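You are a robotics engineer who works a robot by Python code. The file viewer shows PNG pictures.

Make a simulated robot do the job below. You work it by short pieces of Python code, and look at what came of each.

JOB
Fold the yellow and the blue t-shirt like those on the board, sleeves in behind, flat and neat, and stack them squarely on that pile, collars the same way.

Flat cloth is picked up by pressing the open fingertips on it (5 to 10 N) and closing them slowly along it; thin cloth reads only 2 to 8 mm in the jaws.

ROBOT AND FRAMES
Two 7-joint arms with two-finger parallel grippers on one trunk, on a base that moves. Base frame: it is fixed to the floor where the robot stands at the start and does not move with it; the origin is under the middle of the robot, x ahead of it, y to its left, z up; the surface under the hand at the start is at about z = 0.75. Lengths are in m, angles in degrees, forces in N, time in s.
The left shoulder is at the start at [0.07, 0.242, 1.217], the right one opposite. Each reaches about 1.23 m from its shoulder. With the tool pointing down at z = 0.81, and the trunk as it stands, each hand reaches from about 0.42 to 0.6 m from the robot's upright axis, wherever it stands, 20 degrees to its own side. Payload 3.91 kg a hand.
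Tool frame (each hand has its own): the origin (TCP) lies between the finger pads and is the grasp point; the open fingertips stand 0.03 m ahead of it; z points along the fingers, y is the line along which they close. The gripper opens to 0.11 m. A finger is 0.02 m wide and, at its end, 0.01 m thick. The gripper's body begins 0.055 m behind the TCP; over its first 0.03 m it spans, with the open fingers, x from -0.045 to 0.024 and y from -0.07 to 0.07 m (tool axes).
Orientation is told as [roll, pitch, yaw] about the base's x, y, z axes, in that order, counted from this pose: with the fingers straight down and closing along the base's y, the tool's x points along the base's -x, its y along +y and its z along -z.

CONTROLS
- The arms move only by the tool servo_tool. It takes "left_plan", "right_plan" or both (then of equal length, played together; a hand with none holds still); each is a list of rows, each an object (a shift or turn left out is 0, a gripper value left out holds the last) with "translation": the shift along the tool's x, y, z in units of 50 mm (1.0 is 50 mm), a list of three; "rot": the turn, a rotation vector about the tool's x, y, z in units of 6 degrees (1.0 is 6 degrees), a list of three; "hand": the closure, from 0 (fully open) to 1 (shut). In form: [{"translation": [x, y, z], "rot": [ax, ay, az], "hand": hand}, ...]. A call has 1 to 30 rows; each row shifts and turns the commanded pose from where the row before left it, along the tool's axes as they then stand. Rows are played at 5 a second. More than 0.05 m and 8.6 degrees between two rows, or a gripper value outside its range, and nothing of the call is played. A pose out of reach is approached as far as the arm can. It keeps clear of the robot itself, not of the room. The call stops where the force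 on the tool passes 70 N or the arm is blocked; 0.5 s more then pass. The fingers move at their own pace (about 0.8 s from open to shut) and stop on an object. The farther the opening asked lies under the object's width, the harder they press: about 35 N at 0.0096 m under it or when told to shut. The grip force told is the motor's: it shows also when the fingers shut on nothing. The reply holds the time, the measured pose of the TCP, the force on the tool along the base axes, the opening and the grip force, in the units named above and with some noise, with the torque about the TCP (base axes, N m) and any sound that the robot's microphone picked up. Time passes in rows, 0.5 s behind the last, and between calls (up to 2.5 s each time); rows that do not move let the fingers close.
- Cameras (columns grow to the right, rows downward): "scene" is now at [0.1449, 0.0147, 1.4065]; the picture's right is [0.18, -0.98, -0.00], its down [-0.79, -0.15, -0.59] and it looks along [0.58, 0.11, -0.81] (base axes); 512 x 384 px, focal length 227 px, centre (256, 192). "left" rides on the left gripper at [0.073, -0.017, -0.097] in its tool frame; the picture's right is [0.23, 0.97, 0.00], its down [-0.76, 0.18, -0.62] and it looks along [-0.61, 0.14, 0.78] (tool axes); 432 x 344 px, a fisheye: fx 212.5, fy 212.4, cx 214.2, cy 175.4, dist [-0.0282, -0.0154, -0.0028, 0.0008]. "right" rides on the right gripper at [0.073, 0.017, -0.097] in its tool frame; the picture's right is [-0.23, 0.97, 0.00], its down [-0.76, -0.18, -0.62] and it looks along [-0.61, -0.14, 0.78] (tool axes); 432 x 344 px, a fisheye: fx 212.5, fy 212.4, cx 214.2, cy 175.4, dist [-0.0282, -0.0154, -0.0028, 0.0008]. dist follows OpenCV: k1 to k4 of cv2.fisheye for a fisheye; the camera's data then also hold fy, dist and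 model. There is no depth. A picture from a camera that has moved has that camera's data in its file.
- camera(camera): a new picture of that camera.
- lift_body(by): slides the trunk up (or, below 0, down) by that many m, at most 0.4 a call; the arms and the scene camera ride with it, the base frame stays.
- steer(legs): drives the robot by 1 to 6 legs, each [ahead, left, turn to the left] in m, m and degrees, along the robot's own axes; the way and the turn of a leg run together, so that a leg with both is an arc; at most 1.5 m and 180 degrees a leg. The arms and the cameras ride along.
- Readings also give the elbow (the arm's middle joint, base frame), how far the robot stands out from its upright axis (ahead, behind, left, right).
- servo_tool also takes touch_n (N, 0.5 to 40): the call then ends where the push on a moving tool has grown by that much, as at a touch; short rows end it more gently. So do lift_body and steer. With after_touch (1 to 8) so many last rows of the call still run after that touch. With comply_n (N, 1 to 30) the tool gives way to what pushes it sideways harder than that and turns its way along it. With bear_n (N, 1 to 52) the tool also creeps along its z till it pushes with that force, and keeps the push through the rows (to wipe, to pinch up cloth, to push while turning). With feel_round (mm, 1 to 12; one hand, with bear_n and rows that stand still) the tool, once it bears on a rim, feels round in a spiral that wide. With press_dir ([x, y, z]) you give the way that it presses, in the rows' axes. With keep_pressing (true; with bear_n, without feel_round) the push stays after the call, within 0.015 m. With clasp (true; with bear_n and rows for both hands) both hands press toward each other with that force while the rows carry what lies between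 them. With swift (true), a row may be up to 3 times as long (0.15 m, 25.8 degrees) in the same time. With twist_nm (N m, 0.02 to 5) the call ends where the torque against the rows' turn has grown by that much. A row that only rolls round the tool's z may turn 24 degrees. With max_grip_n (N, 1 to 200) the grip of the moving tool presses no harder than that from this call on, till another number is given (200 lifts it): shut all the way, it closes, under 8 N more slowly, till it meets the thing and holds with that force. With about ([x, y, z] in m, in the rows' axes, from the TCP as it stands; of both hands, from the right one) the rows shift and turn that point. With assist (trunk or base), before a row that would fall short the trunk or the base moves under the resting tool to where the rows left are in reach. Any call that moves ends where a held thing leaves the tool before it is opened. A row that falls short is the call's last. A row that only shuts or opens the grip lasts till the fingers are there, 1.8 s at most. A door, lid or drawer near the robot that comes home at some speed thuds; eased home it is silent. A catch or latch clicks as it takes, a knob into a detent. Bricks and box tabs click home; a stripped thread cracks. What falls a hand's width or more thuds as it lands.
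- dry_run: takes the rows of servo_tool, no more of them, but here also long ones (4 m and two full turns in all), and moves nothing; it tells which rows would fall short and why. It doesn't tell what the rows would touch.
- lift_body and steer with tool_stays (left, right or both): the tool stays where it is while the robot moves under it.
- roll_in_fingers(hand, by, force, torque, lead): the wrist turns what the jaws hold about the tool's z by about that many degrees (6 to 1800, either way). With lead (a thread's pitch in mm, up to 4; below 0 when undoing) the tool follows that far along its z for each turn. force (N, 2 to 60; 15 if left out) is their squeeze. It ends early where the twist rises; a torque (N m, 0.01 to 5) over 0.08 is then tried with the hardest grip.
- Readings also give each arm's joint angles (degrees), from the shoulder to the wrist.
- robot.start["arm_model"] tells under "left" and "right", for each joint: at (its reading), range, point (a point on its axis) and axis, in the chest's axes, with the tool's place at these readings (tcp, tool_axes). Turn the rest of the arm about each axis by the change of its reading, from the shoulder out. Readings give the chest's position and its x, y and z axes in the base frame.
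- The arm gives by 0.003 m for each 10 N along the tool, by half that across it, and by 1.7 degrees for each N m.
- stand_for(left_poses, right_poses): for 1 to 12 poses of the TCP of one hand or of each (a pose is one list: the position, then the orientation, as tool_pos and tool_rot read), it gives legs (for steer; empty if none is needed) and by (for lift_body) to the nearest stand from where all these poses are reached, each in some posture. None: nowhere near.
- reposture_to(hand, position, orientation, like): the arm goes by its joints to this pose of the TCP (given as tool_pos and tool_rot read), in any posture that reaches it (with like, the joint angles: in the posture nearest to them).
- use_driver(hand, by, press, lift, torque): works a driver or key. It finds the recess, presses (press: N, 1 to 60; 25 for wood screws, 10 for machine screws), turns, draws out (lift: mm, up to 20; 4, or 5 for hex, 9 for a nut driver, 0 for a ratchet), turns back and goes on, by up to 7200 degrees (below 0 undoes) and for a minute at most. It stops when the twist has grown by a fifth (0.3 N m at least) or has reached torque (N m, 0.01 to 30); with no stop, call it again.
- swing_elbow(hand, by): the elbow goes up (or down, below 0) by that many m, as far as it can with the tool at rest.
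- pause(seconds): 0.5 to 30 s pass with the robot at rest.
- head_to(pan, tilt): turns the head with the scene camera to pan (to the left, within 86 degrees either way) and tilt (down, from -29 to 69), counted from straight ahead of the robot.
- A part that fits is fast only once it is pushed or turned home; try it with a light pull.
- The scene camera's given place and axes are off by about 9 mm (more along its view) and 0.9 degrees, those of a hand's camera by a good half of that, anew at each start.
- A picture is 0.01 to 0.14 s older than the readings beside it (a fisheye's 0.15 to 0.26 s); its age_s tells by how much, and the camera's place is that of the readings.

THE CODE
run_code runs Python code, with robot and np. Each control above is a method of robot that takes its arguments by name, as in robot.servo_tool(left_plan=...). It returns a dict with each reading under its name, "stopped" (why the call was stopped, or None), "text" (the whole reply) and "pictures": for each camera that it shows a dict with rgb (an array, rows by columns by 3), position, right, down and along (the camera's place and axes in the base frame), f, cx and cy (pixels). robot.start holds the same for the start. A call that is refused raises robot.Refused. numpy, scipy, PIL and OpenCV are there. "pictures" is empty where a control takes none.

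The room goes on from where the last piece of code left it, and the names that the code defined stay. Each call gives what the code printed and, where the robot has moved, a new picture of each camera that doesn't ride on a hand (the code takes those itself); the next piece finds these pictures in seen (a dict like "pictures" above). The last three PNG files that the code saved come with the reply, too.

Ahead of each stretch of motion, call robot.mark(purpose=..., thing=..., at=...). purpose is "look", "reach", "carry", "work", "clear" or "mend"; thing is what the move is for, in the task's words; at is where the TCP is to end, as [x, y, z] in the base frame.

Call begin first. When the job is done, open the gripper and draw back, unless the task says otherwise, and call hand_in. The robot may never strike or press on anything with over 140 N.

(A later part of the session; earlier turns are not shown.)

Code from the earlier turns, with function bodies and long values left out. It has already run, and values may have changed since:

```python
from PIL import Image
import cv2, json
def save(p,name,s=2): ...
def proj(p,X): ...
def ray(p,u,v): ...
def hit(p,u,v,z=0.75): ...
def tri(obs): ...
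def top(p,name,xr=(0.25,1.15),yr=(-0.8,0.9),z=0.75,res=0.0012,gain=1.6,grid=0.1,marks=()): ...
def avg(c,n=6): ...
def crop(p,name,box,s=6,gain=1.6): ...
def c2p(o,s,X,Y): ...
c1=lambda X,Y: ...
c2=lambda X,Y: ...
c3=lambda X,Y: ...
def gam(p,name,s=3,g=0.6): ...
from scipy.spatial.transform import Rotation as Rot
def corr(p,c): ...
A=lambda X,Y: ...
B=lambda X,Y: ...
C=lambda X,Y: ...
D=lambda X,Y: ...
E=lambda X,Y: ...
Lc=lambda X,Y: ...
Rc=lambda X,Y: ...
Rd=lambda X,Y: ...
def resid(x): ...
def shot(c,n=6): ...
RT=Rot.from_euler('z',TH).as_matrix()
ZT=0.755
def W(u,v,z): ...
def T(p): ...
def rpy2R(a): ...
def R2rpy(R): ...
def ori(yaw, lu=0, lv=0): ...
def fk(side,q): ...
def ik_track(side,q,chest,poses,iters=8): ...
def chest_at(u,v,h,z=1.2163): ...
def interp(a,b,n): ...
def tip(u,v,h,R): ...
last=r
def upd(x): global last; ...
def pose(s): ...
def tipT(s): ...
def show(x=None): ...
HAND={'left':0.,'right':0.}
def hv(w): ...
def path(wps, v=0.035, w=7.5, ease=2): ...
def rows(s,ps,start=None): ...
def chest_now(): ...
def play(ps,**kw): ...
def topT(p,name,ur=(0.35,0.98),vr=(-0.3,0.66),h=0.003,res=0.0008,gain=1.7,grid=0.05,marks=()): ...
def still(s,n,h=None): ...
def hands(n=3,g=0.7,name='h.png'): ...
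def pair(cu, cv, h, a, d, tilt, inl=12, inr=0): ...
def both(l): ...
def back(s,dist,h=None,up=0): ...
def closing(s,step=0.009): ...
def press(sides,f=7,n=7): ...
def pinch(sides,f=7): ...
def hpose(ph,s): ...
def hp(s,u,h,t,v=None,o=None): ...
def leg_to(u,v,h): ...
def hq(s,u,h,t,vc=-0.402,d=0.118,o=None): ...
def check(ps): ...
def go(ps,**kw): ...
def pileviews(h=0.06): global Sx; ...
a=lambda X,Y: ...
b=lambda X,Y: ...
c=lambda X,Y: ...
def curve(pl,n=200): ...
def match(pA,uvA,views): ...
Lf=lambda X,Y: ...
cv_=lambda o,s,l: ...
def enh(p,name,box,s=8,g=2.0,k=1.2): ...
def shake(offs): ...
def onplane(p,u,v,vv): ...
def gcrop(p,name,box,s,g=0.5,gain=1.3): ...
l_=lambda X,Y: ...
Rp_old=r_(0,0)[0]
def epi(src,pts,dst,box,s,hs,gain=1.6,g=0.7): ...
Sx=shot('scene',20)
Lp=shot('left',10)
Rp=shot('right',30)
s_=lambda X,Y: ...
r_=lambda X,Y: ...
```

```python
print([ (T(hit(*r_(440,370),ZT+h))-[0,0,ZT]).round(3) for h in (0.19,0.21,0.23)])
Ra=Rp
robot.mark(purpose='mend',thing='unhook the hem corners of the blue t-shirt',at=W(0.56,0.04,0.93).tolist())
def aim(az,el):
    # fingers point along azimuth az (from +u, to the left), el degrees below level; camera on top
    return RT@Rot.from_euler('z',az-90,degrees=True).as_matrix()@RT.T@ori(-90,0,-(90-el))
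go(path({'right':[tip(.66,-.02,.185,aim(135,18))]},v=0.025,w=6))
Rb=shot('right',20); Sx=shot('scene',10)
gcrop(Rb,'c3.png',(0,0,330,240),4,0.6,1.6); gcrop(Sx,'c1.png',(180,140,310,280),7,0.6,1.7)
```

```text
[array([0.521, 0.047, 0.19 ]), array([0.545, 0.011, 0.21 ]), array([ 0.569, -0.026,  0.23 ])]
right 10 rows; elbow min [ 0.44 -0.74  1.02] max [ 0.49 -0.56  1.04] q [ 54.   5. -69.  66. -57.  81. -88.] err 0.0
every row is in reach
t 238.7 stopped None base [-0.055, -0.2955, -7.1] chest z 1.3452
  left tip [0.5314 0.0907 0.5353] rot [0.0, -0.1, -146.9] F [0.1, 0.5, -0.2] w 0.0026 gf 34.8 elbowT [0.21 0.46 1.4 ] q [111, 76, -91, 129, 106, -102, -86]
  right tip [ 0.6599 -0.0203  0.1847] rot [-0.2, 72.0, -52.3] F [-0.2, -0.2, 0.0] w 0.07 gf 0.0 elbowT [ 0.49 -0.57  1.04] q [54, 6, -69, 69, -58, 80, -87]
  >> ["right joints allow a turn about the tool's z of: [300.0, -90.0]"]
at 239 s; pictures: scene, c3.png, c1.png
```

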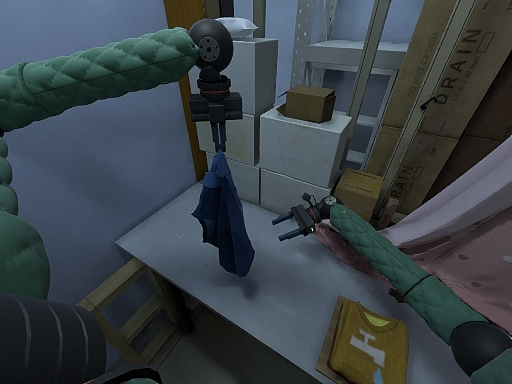

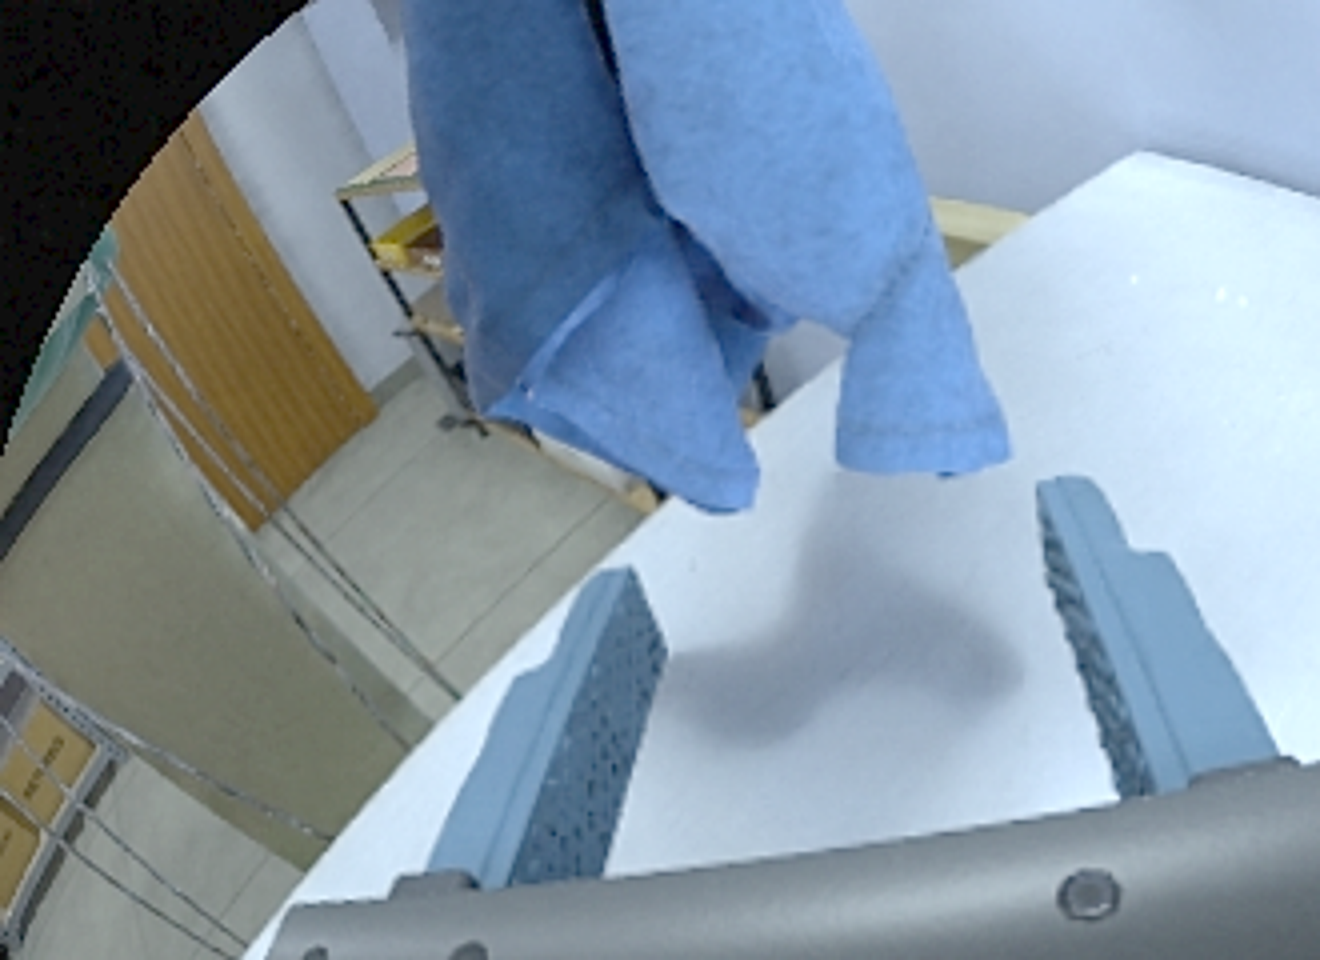

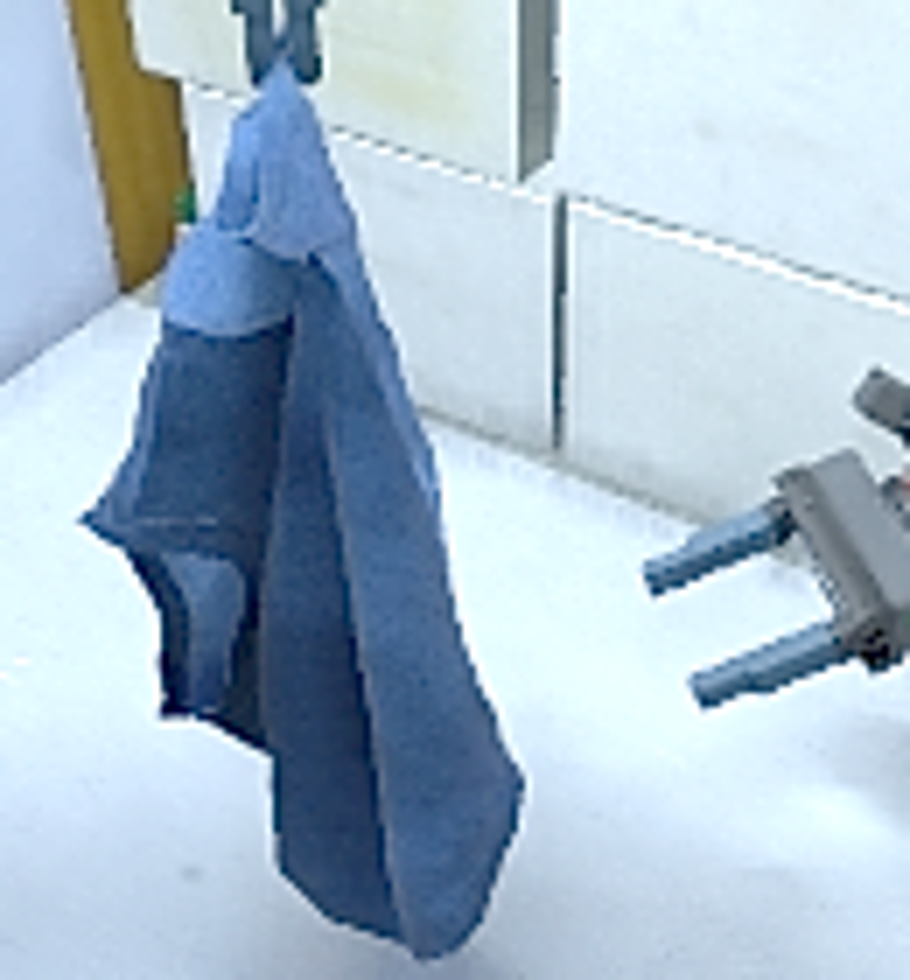

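```python
gcrop(Rb,'c3.png',(105,25,225,135),10,0.7,1.8); enh(Rb,'c2.png',(110,30,220,130),11,2.4,1.2)
a_=lambda X,Y:(Ra,*c2p((0,0),4,X,Y)); b_=lambda X,Y:(Rb,*c2p((0,0),4,X,Y))
for n,o in [('knot',[a_(457,315),b_(665,215)]),('hem1',[a_(350,595),b_(485,412)]),('hem2',[a_(563,570),b_(752,505)]),('pitLow',[a_(620,357),b_(848,340)]),('cuff1',[a_(650,448),b_(840,462)]),('cuff2',[a_(742,402),b_(1012,455)]),('edge',[a_(520,365),b_(745,300)]),('tri',[a_(440,395),b_(625,265)]),('bunch',[a_(527,400),b_(770,335)]),('A',[a_(250,385),b_(452,300)])]:
    X,e=tri(o); print(n,(T(X)-[0,0,ZT]).round(3),e, round(np.linalg.norm(T(X)-[0,0,ZT]-tipT('left')),3))
```

```text
knot [0.542 0.041 0.209] [array([0.7, 1.1]), array([-0.3, -1.5])] 0.33
hem1 [ 0.473 -0.016  0.155] [array([-0.3, -0.4]), array([0.1, 0.5])] 0.399
hem2 [0.512 0.047 0.067] [array([0.5, 0.5]), array([-0.2, -0.7])] 0.47
pitLow [0.579 0.062 0.157] [array([0.6, 0.7]), array([-0.2, -1.2])] 0.382
cuff1 [0.58  0.045 0.122] [array([1.1, 1.2]), array([-0.5, -2. ])] 0.418
cuff2 [0.606 0.099 0.092] [array([0.4, 0.4]), array([-0.1, -0.7])] 0.449
edge [0.546 0.055 0.171] [array([1.1, 1.5]), array([-0.4, -2.2])] 0.366
tri [0.526 0.031 0.192] [array([-0.7, -1.1]), array([0.2, 1.4])] 0.349
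bunch [0.533 0.068 0.146] [array([1.2, 1.4]), array([-0.5, -2.2])] 0.39
A [ 0.507 -0.015  0.23 ] [array([10. ,  9.1]), array([ -6.6, -12.9])] 0.323
at 239 s; pictures: c3.png, c2.png
```

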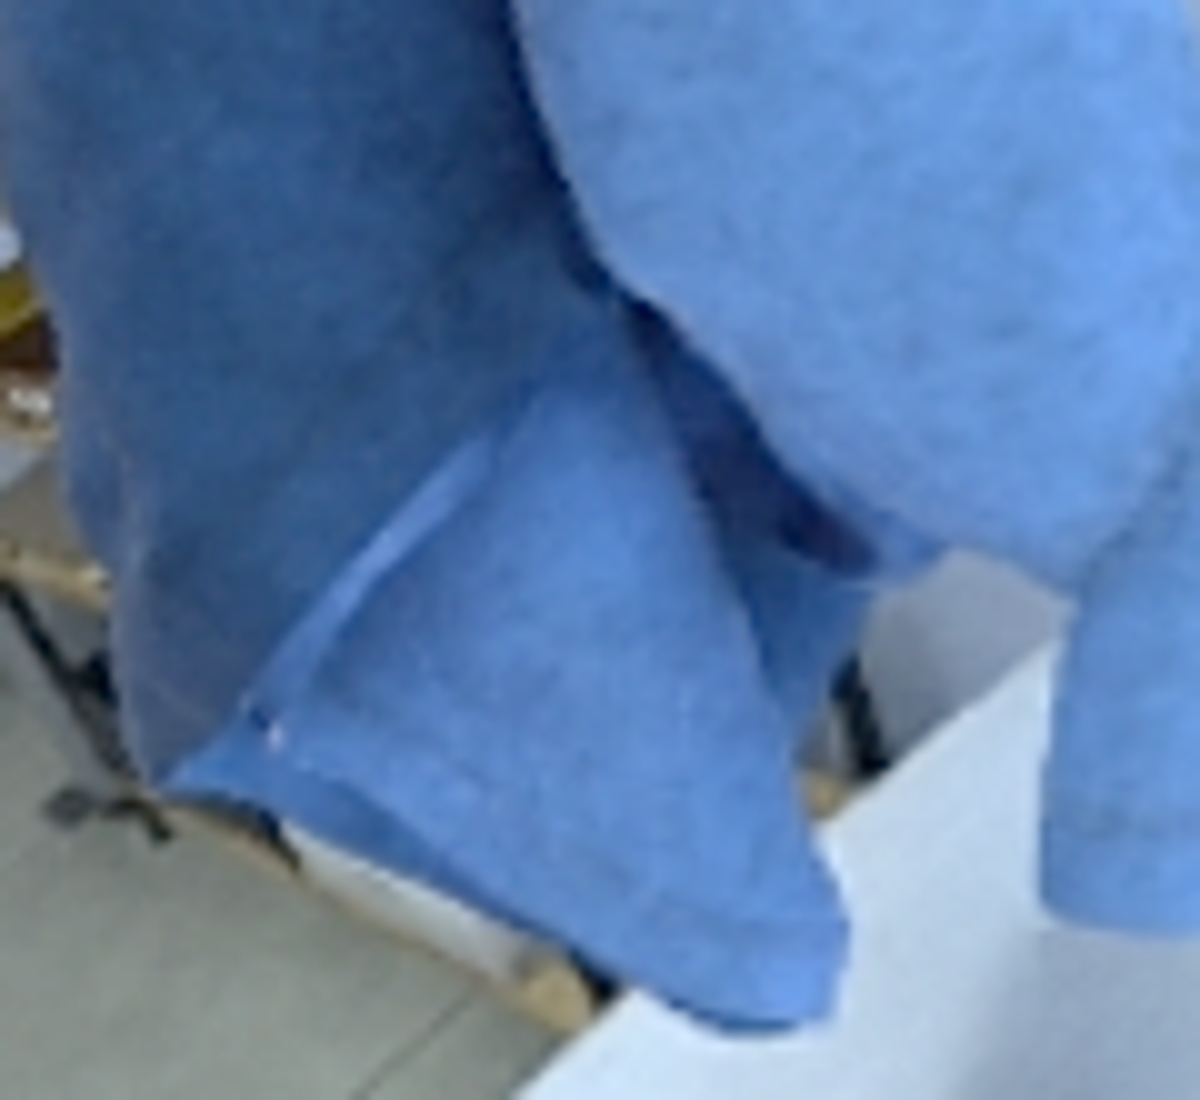

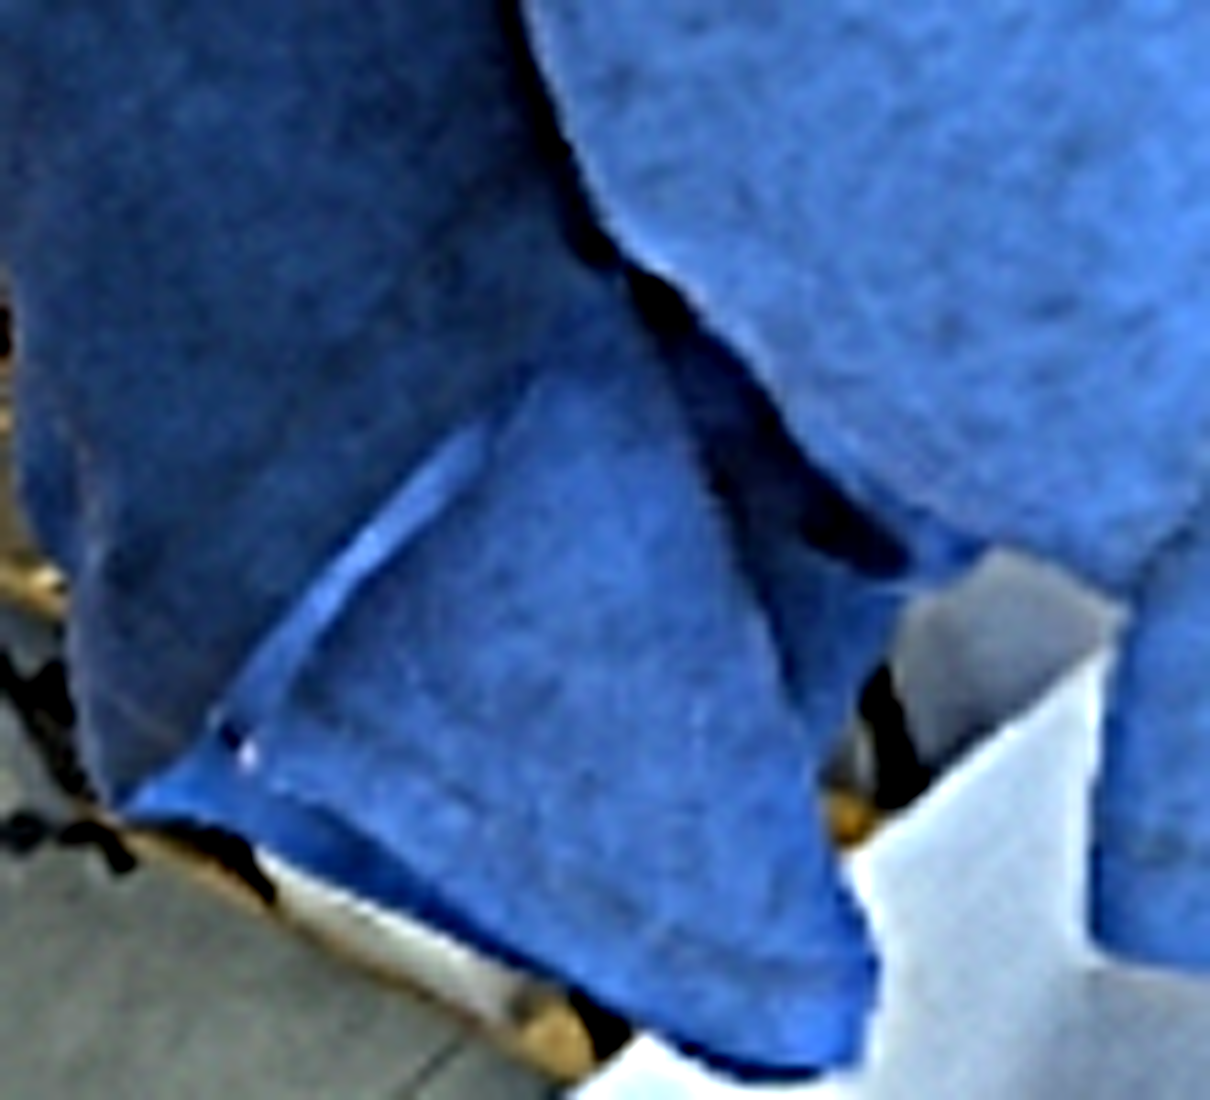

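```python
robot.mark(purpose='reach',thing='the other sleeve of the blue t-shirt',at=W(0.598,0.08,0.88).tolist())
Rg=aim(98,18)
go(path({'right':[tip(.63,-.025,.155,aim(112,18)),(*tip(.607,.015,.14,Rg),hv(.075))]},v=0.02,w=6))
Rc_=shot('right',10); im=np.clip(255*1.6*(Rc_['rgb']/255.)**0.6,0,255).astype(np.uint8); im=cv2.resize(im[0:240,60:390],None,fx=4,fy=4,interpolation=cv2.INTER_CUBIC)
for X in [(0.579,0.062,0.157),(0.58,0.045,0.122),(0.606,0.099,0.092),(0.512,0.047,0.067)]:
    q=(proj(Rc_,W(X[0],X[1],ZT+X[2]))-[60,0]+.5)*4; cv2.drawMarker(im,tuple(int(k) for k in q),(255,0,0),0,14,1)
Image.fromarray(im).save('c3.png')
```

```text
right 9 rows; elbow min [ 0.43 -0.65  0.97] max [ 0.49 -0.57  1.03] q [ 44.  15. -73.  91. -79.  35. -59.] err 0.0002
every row is in reach
t 241.4 stopped None base [-0.055, -0.2955, -7.1] chest z 1.3452
  left tip [0.5314 0.0909 0.5352] rot [0.0, -0.1, -146.9] F [0.1, 0.3, -0.5] w 0.0026 gf 35.2 elbowT [0.21 0.46 1.4 ] q [111, 76, -91, 129, 106, -102, -86]
  right tip [0.6073 0.0153 0.1397] rot [-0.3, 72.0, -89.2] F [-0.2, -0.2, 0.5] w 0.0742 gf 0.2 elbowT [ 0.43 -0.66  0.98] q [45, 16, -75, 92, -79, 34, -58]
  >> ["right joints allow a turn about the tool's z of: [340.0, -110.0]"]
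at 241 s; pictures: scene, c3.png
```

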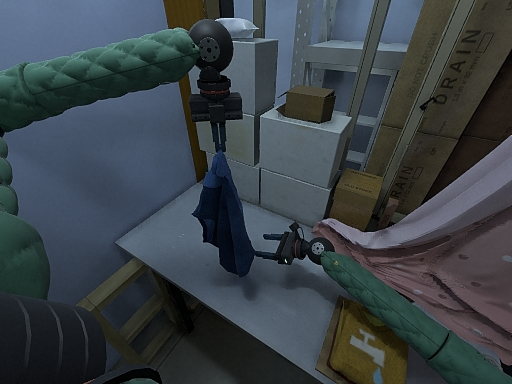

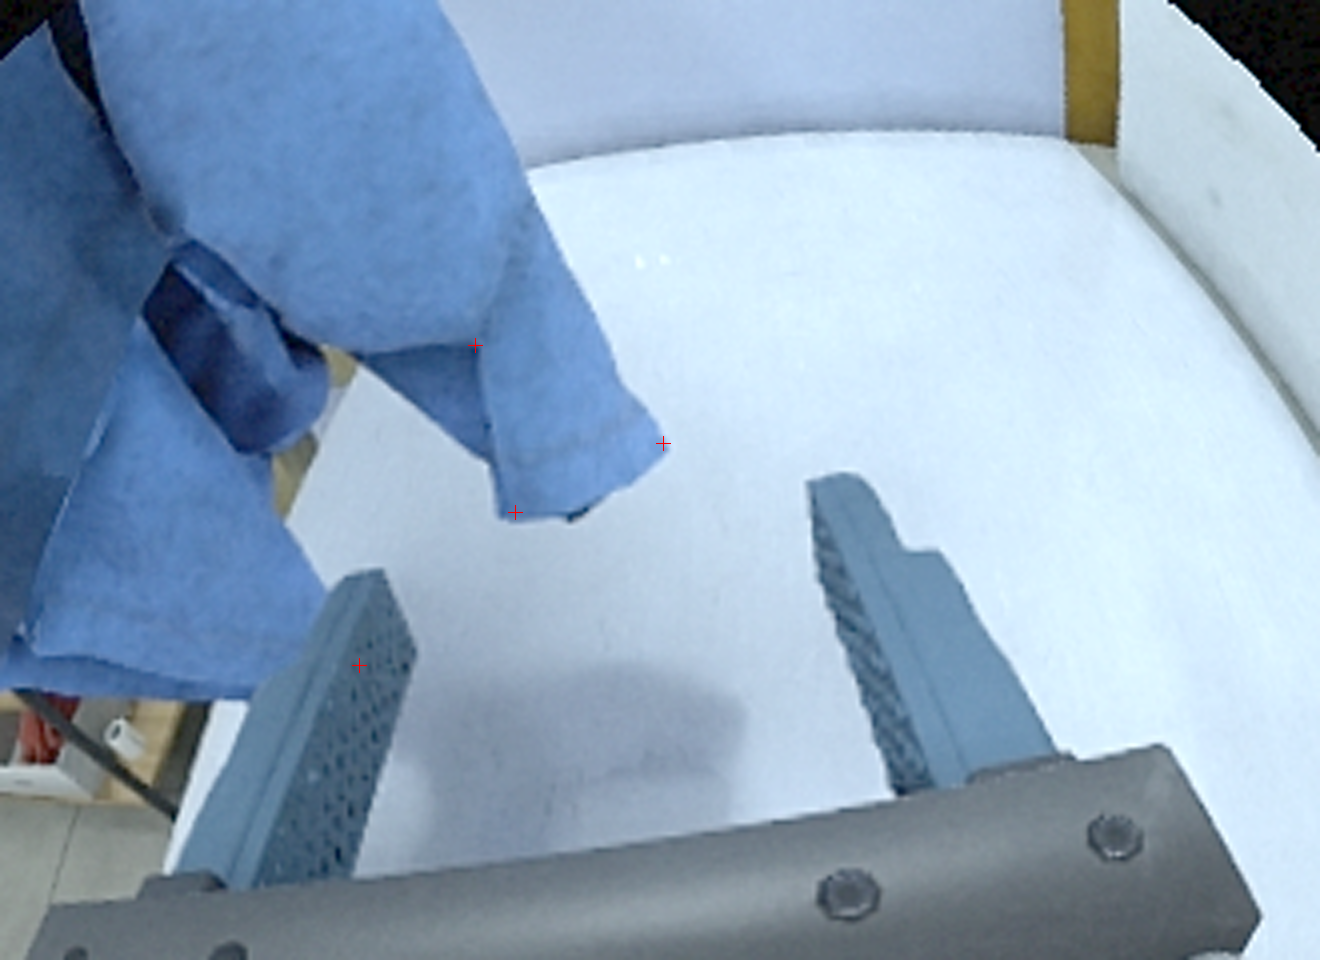

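```python
go(path({'right':[tip(.596,.102,.112,Rg)]},v=0.018))
Rp=shot('right',5); gcrop(Rp,'c1.png',(60,0,390,240),3,0.6,1.6)
upd(robot.servo_tool(right_plan=still('right',1,hv(.03))+still('right',2,1.0))); HAND['right']=1.; show()
Rp=shot('right',5); gcrop(Rp,'c2.png',(60,0,390,240),3,0.6,1.6)
```

```text
right 8 rows; elbow min [ 0.43 -0.64  0.97] max [ 0.43 -0.57  0.98] q [ 44.   7. -76.  83. -80.  32. -60.] err 0.0001
every row is in reach
t 243.3 stopped None base [-0.0549, -0.2955, -7.1] chest z 1.3452
  left tip [0.5315 0.0909 0.5352] rot [0.0, -0.1, -146.9] F [0.2, 0.3, -0.4] w 0.0026 gf 34.7 elbowT [0.21 0.46 1.4 ] q [111, 76, -91, 129, 106, -102, -86]
  right tip [0.5965 0.1018 0.1115] rot [-0.5, 72.0, -89.3] F [-0.1, -0.1, 0.7] w 0.0742 gf 0.0 elbowT [ 0.43 -0.57  0.96] q [44, 7, -77, 84, -81, 32, -59]
  >> ["right joints allow a turn about the tool's z of: [340.0, -110.0]"]
t 244.9 stopped None base [-0.0549, -0.2955, -7.1] chest z 1.3452
  left tip [0.5315 0.0909 0.5352] rot [0.0, -0.1, -146.9] F [0.3, 0.5, -0.5] w 0.0026 gf 34.9 elbowT [0.21 0.46 1.4 ] q [111, 76, -91, 129, 106, -102, -86]
  right tip [0.5964 0.1024 0.1118] rot [0.4, 72.1, -88.5] F [-0.3, -0.2, 0.7] w 0.0026 gf 35.0 elbowT [ 0.43 -0.57  0.96] q [44, 7, -77, 84, -81, 32, -59]
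  >> ["right joints allow a turn about the tool's z of: [340.0, -110.0]"]
at 245 s; pictures: scene, c1.png, c2.png
```

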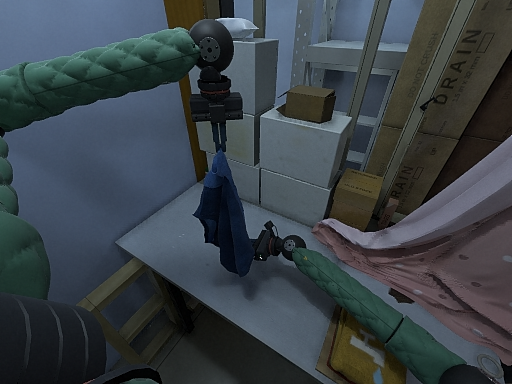

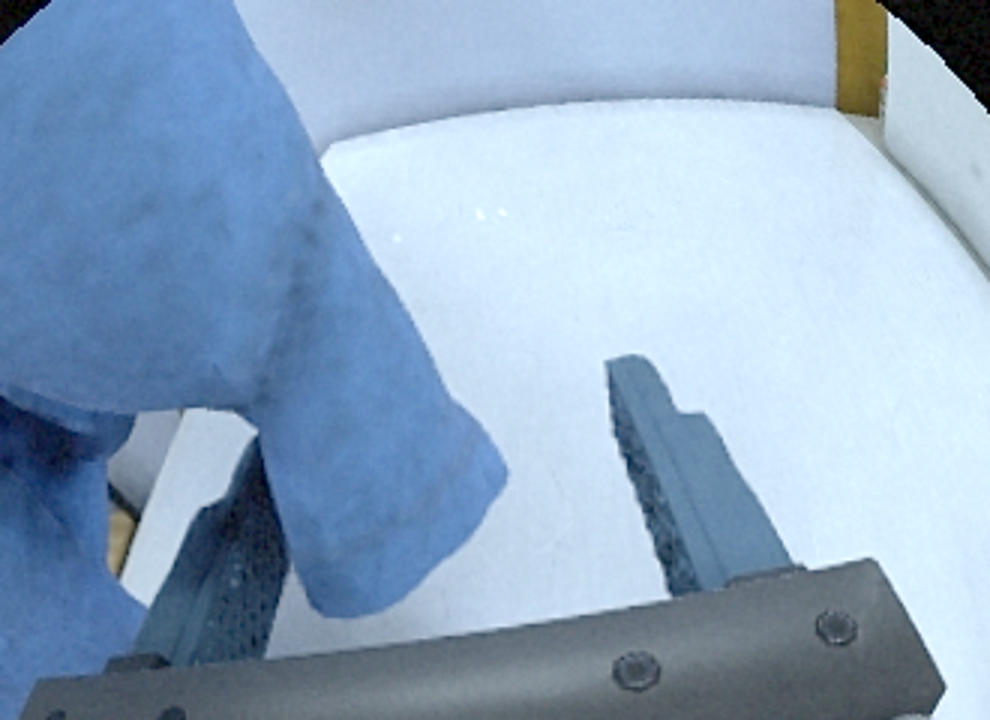

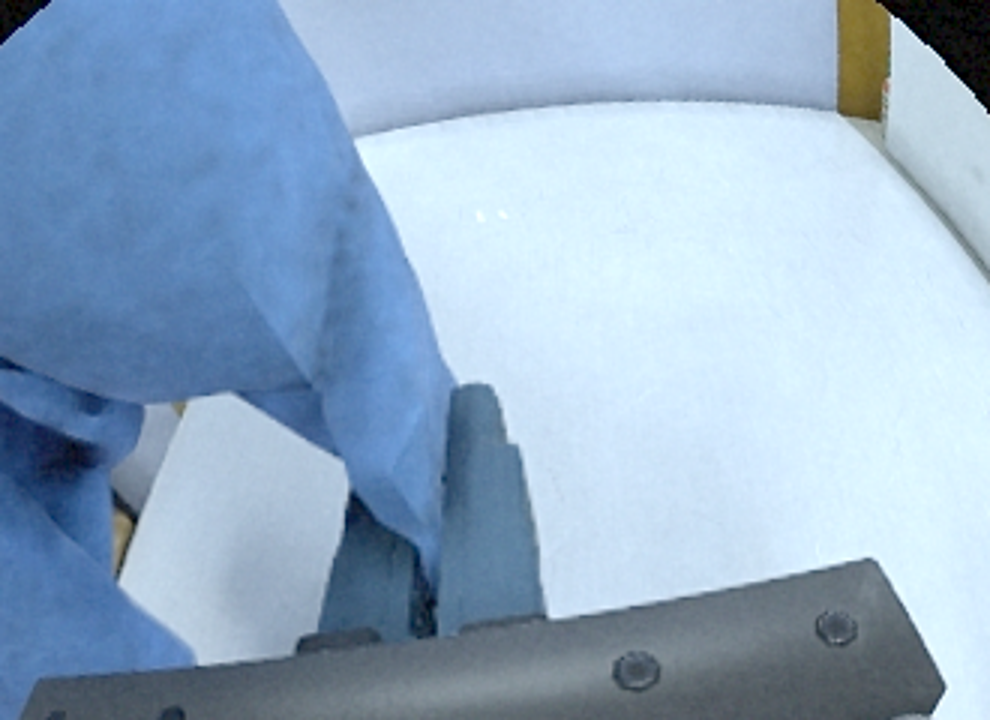

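```python
robot.mark(purpose='work',thing='spread the blue t-shirt by both sleeves',at=W(0.835,0.07,1.28).tolist())
ps=path({'left':[tip(.505,.085,.52,ori(-128)),tip(.475,.08,.51,ori(-113)),tip(.45,.075,.505,ori(-100)),tip(.43,.07,.50,ori(-90))],
 'right':[tip(.66,.09,.16,ori(-72,0,-64)),tip(.755,.08,.275,ori(-48,0,-54)),tip(.815,.07,.40,ori(-22,0,-44)),tip(.835,.07,.50,ori(0,0,-35))]},v=0.028)
go(ps); upd(robot.pause(seconds=1.5))
Sx=shot('scene',16); gcrop(Sx,'c1.png',(130,100,330,290),6,0.6,1.7); Lp,Rp=hands(5,0.55)
```

```text
left 20 rows; elbow min [0.16 0.46 1.38] max [0.21 0.48 1.4 ] q [112.  82. -93. 141. 106. -99. -30.] err 0.0001
right 20 rows; elbow min [ 0.44 -0.58  0.97] max [ 0.59 -0.48  1.34] q [  88.   -2.  -76.   63.  -82.   70. -117.] err 0.0001
every row is in reach
t 249.9 stopped None base [-0.055, -0.2955, -7.1] chest z 1.3449
  left tip [0.43 0.07 0.5 ] rot [-0.2, 0.2, -97.3] F [0.3, -0.1, 0.0] w 0.0026 gf 34.6 elbowT [0.15 0.47 1.38] q [113, 83, -92, 142, 107, -100, -29]
  right tip [0.8366 0.0695 0.4993] rot [35.1, 0.4, -7.1] F [0.0, -0.3, 0.0] w 0.0026 gf 34.9 elbowT [ 0.59 -0.49  1.34] q [89, -2, -76, 65, -83, 70, -115]
  >> ["left joints allow a turn about the tool's z of: [140.0, -200.0]", "right joints allow a turn about the tool's z of: [290.0, -50.0]"]
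at 253 s; pictures: scene, c1.png, h.png
```

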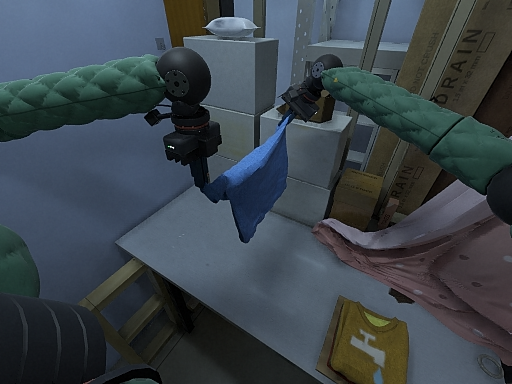

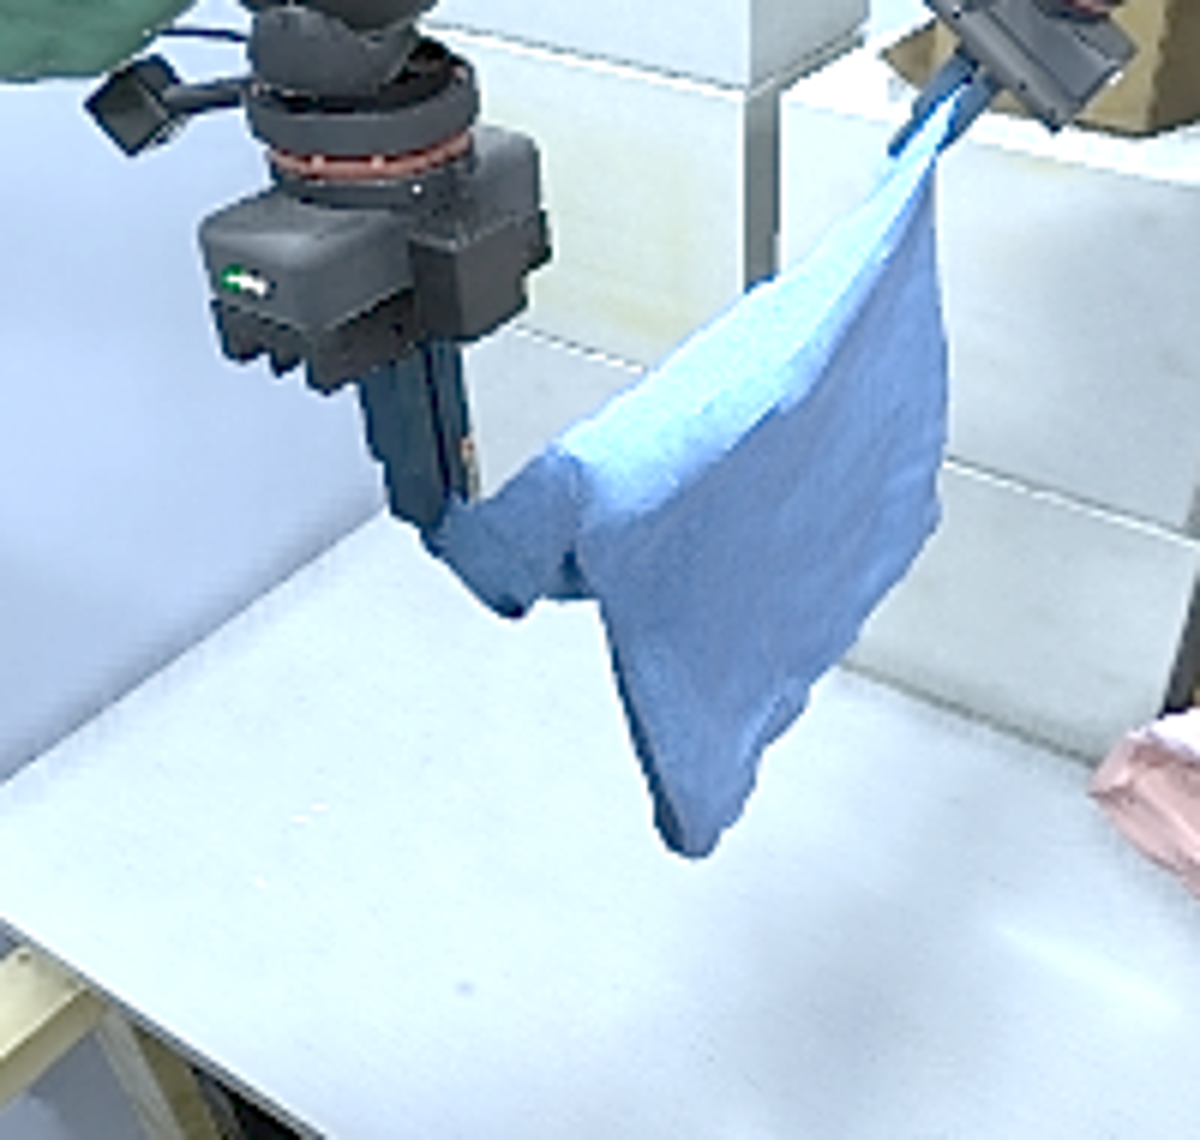

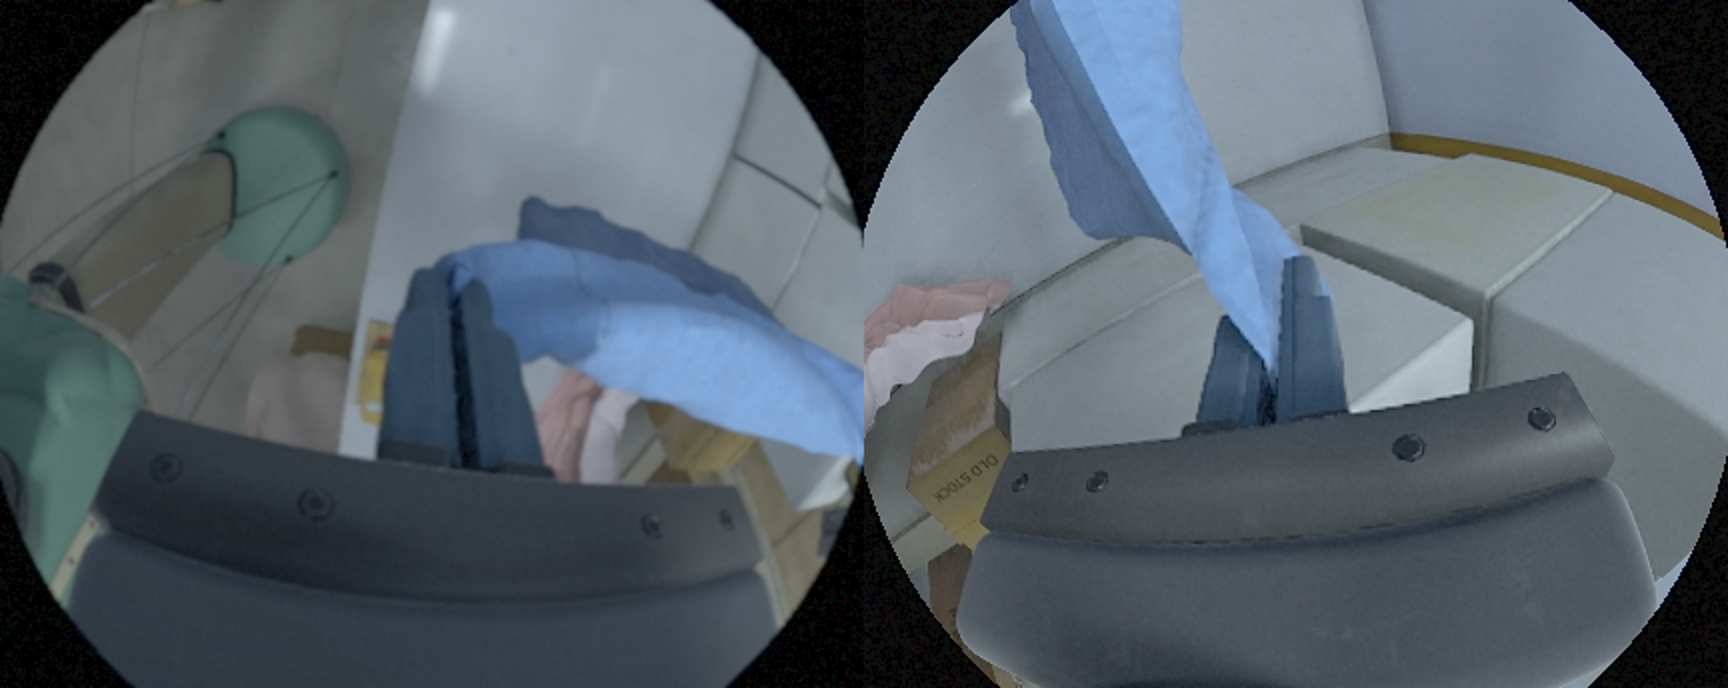

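```python
show()
p=shot('scene',4)
from PIL import Image
Image.fromarray(np.clip(p['rgb'],0,255).astype(np.uint8)).resize((1024,768),Image.LANCZOS).save('s.png')
Lp,Rp=hands(3,1.0,'h.png') if False else (None,None)
```

```text
t 251.4 stopped None base [-0.0549, -0.2955, -7.1] chest z 1.3449
  left tip [0.4298 0.0703 0.5001] rot [-0.2, 0.1, -97.4] F [0.4, 0.1, -0.2] w 0.0026 gf 34.7 elbowT [0.15 0.47 1.38] q [113, 83, -92, 142, 107, -100, -29]
  right tip [0.8363 0.0694 0.4994] rot [34.7, 0.2, -7.2] F [-0.1, -0.1, 0.2] w 0.0026 gf 34.8 elbowT [ 0.59 -0.49  1.34] q [89, -2, -76, 65, -83, 70, -115]
at 253 s; pictures: s.png
```

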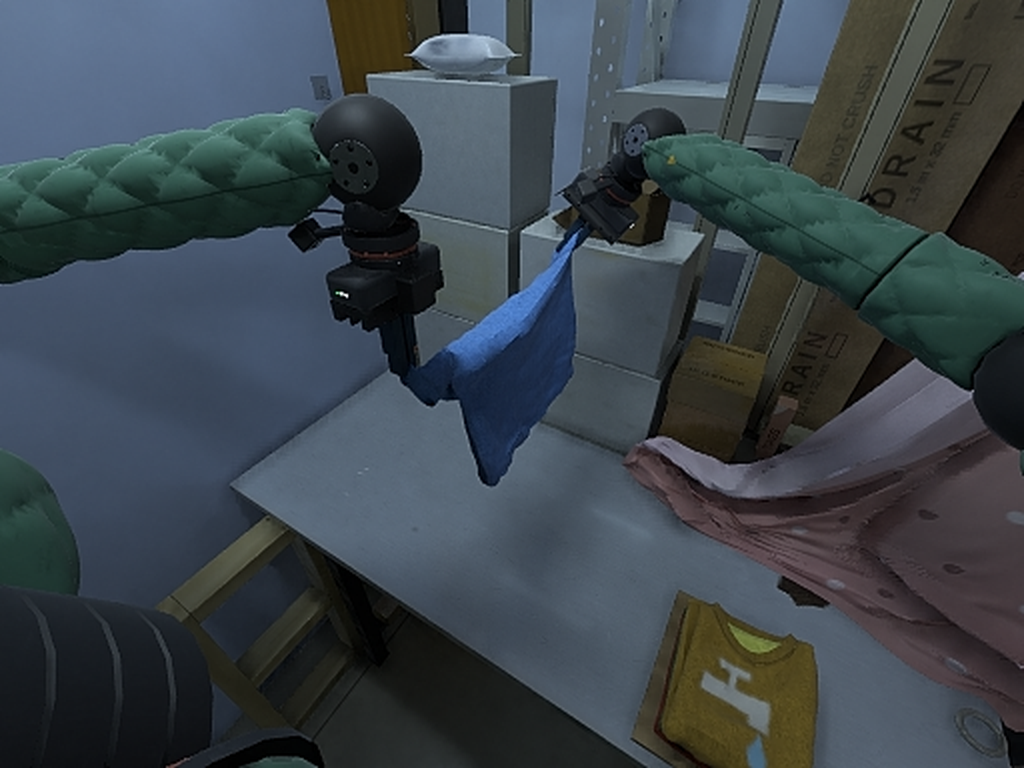

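```python
Sx=shot('scene',10)
gcrop(Sx,'c.png',(170,90,330,260),6,0.6,1.3)
Lp,Rp=hands(6,0.6,'h.png')
```

```text
at 253 s; pictures: c.png, h.png
```

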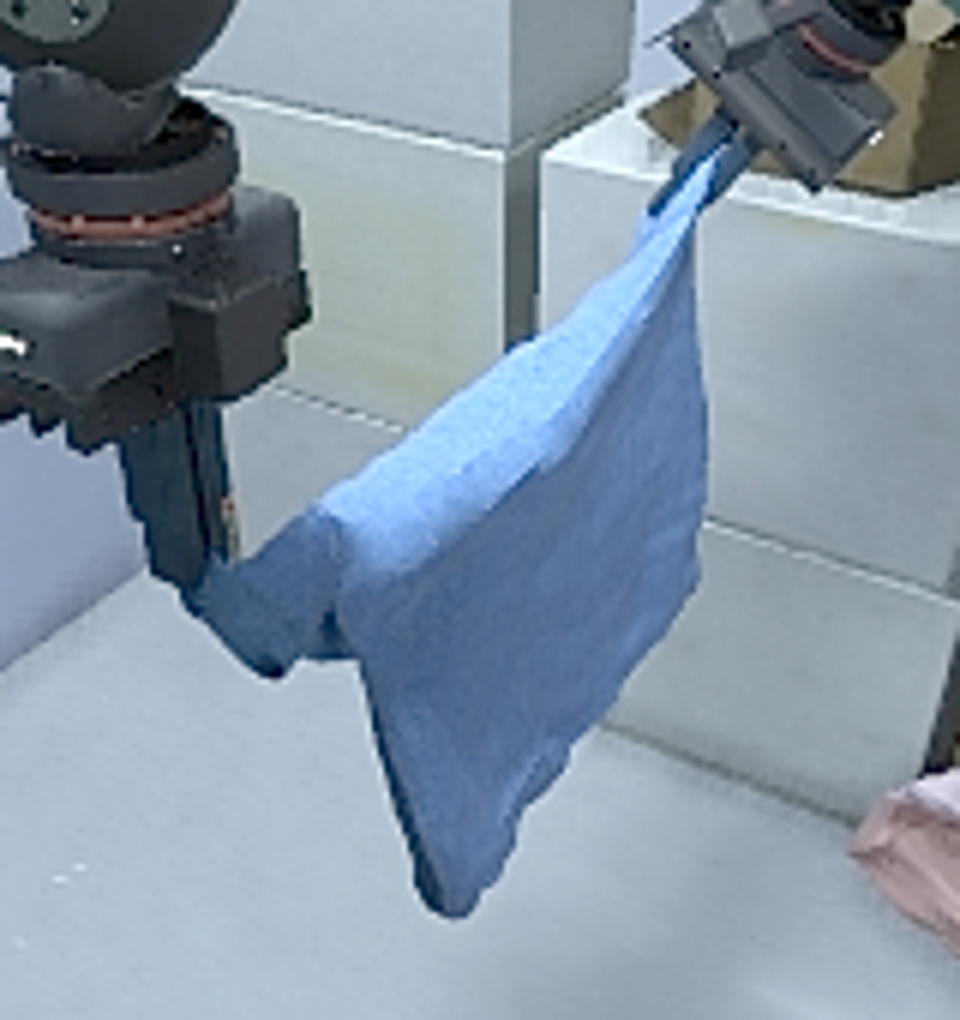

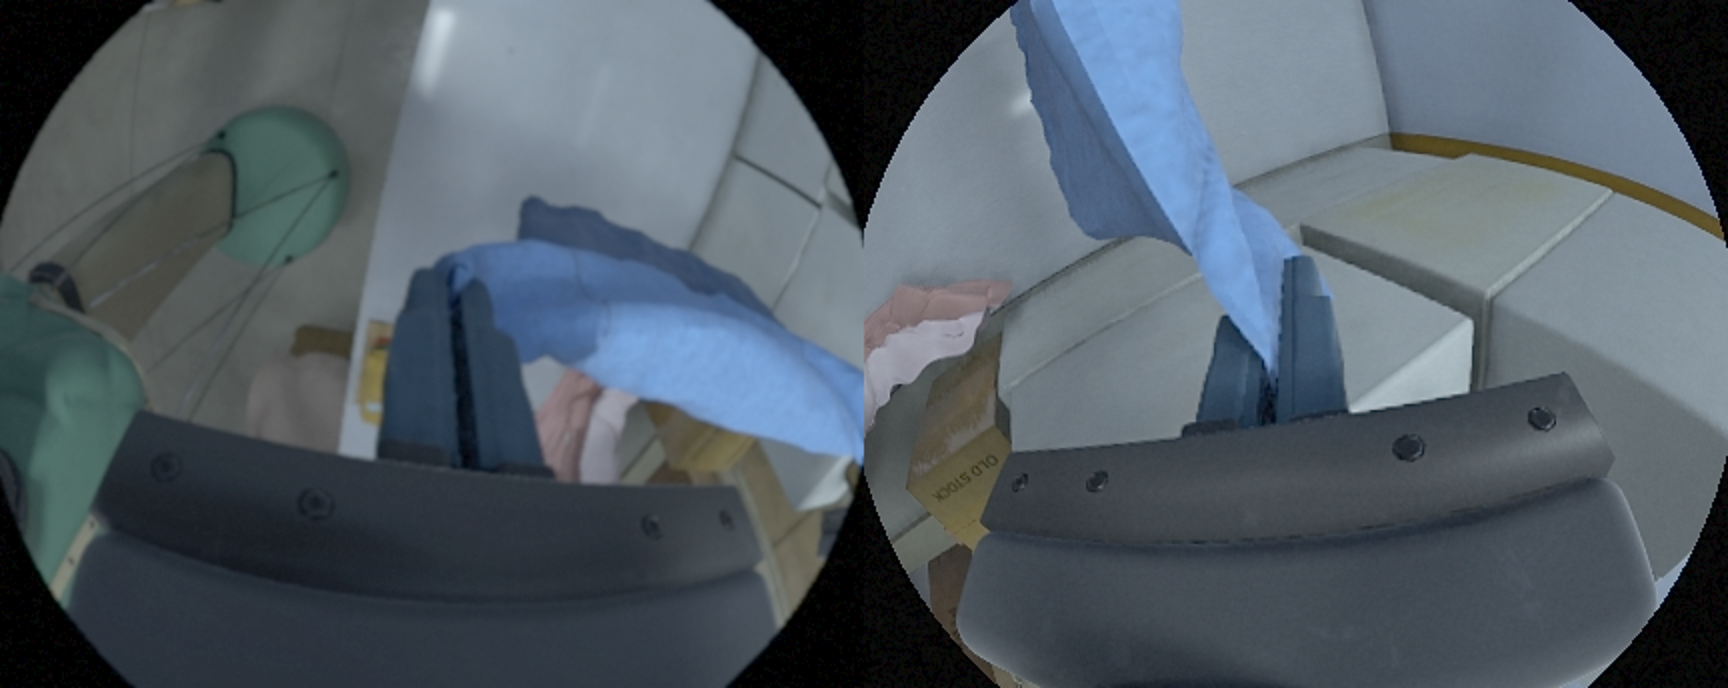

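```python
X,e=tri([(Sx,*c2p((170,90),6,450,915)),(Lp,530/2,200/2)]); print(T(X)-[0,0,ZT],e)
X,e=tri([(Sx,*c2p((170,90),6,697,590)),(Rp,(1085-864)/2,235/2)]); print(T(X)-[0,0,ZT],e)
topT(Sx,'t.png',(0.35,0.98),(-0.55,0.66),h=0.0,res=0.001,gain=1.7,grid=0.05);
print(last['robot x, y, heading'],{k:last[k] for k in last if 'stands' in k or 'trunk' in k})
```

```text
[0.54081087 0.03718108 0.20909404] [array([-0.2,  0.1]), array([0.2, 0.2])]
[0.84645729 0.02499388 0.2425088 ] [array([1., 0.]), array([ 1.5, -1.9])]
[-0.0549, -0.2955, -7.1] {'trunk travel left (down, up)': [-0.791, 0.149], 'stands out': [0.92, 0.27, 0.86, 0.31]}
at 253 s; pictures: t.png
```

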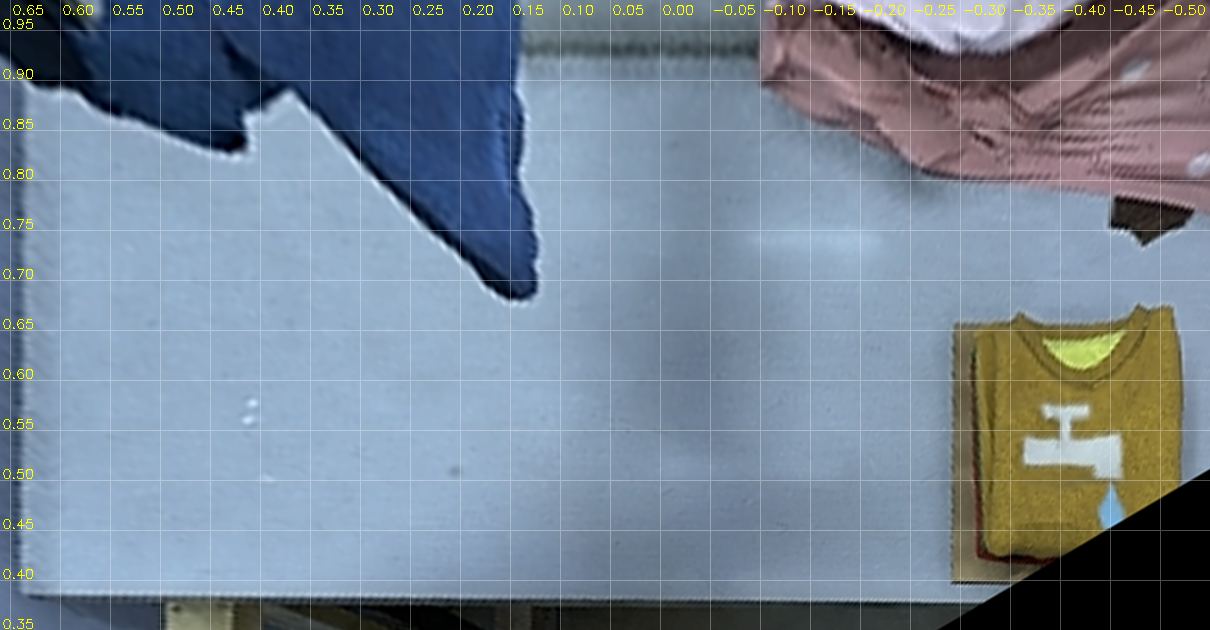

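```python
RL1=ori(-90); RR1=ori(0,0,-35)
wp=[(0.415,-0.04,0.41),(0.41,-0.10,0.30),(0.41,-0.065,0.225),(0.41,0.0,0.175)]
ps=path({'left':[tip(u,v,h,RL1) for u,v,h in wp],'right':[tip(u+0.405,v,h-0.01,RR1) for u,v,h in wp]},v=0.03)
robot.mark(purpose='carry',thing='blue t-shirt',at=ps['left'][-1][0].tolist())
go(ps)
Sx=shot('scene',6); gcrop(Sx,'c.png',(150,120,380,320),4,0.6,1.3)
Lp,Rp=hands(4,0.6,'h.png')
print(leg_to(0.09,-0.246,22))
```

```text
left 17 rows; elbow min [0.17 0.37 1.36] max [0.38 0.48 1.42] q [ 101.   67. -134.  142.   65.  -67.  -11.] err 0.0254
right 17 rows; elbow min [ 0.55 -0.66  1.15] max [ 0.59 -0.49  1.34] q [  69.    5.  -84.   68.  -92.   55. -124.] err 0.0001
left hand would fall short: row 3, 4, 5, 6, 7, 8, 9, 10, 11 (row 3: joint 4 at its end (1 is at the shoulder); short by 0.005 m and 0.0 degrees; another posture of the arm reaches the last pose; with assist the robot looks for a place from which the rows are in reach)
Traceback (most recent call last):
  File "code74", line 5, in <module>
    go(ps)
    ~~^^^^
  File "code44", line 10, in go
    assert check(ps),'not played'
           ~~~~~^^^^
AssertionError: not played
at 253 s; pictures: scene
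```

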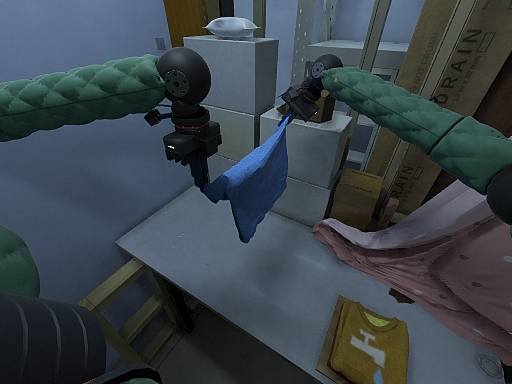

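```python
wp=[(0.425,-0.02,0.41,12),(0.42,-0.085,0.30,14),(0.42,-0.055,0.225,8),(0.42,0.01,0.175,0)]
ps=path({'left':[tip(u,v,h,ori(-90,l,0)) for u,v,h,l in wp],'right':[tip(u+0.405,v,h-0.01,RR1) for u,v,h,l in wp]},v=0.03)
robot.mark(purpose='carry',thing='blue t-shirt',at=ps['left'][-1][0].tolist())
go(ps)
Sx=shot('scene',6); gcrop(Sx,'c.png',(150,120,380,320),4,0.6,1.3)
Lp,Rp=hands(4,0.6,'h.png')
print(leg_to(0.09,-0.246,22))
```

```text
left 17 rows; elbow min [0.17 0.4  1.31] max [0.36 0.48 1.39] q [  85.   72. -115.  141.   65.  -73.  -17.] err 0.0
right 17 rows; elbow min [ 0.56 -0.64  1.16] max [ 0.59 -0.49  1.34] q [  69.    4.  -84.   65.  -91.   55. -126.] err 0.0001
every row is in reach
t 257.1 stopped None base [-0.055, -0.2955, -7.1] chest z 1.341
  left tip [0.4213 0.0095 0.1758] rot [-0.1, -0.3, -96.8] F [0.6, 0.5, -0.1] w 0.0026 gf 34.8 elbowT [0.24 0.45 1.31] q [86, 73, -116, 142, 65, -73, -17]
  right tip [0.8244 0.0116 0.1646] rot [35.4, 0.0, -6.8] F [0.0, 0.2, 0.6] w 0.0026 gf 35.1 elbowT [ 0.56 -0.55  1.16] q [70, 4, -84, 68, -92, 55, -124]
  >> ["left joints allow a turn about the tool's z of: [160.0, -190.0]", "right joints allow a turn about the tool's z of: [300.0, -40.0]"]
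[0.11758584212734642, 0.032594143124486, 22.1]
at 258 s; pictures: scene, c.png, h.png
```

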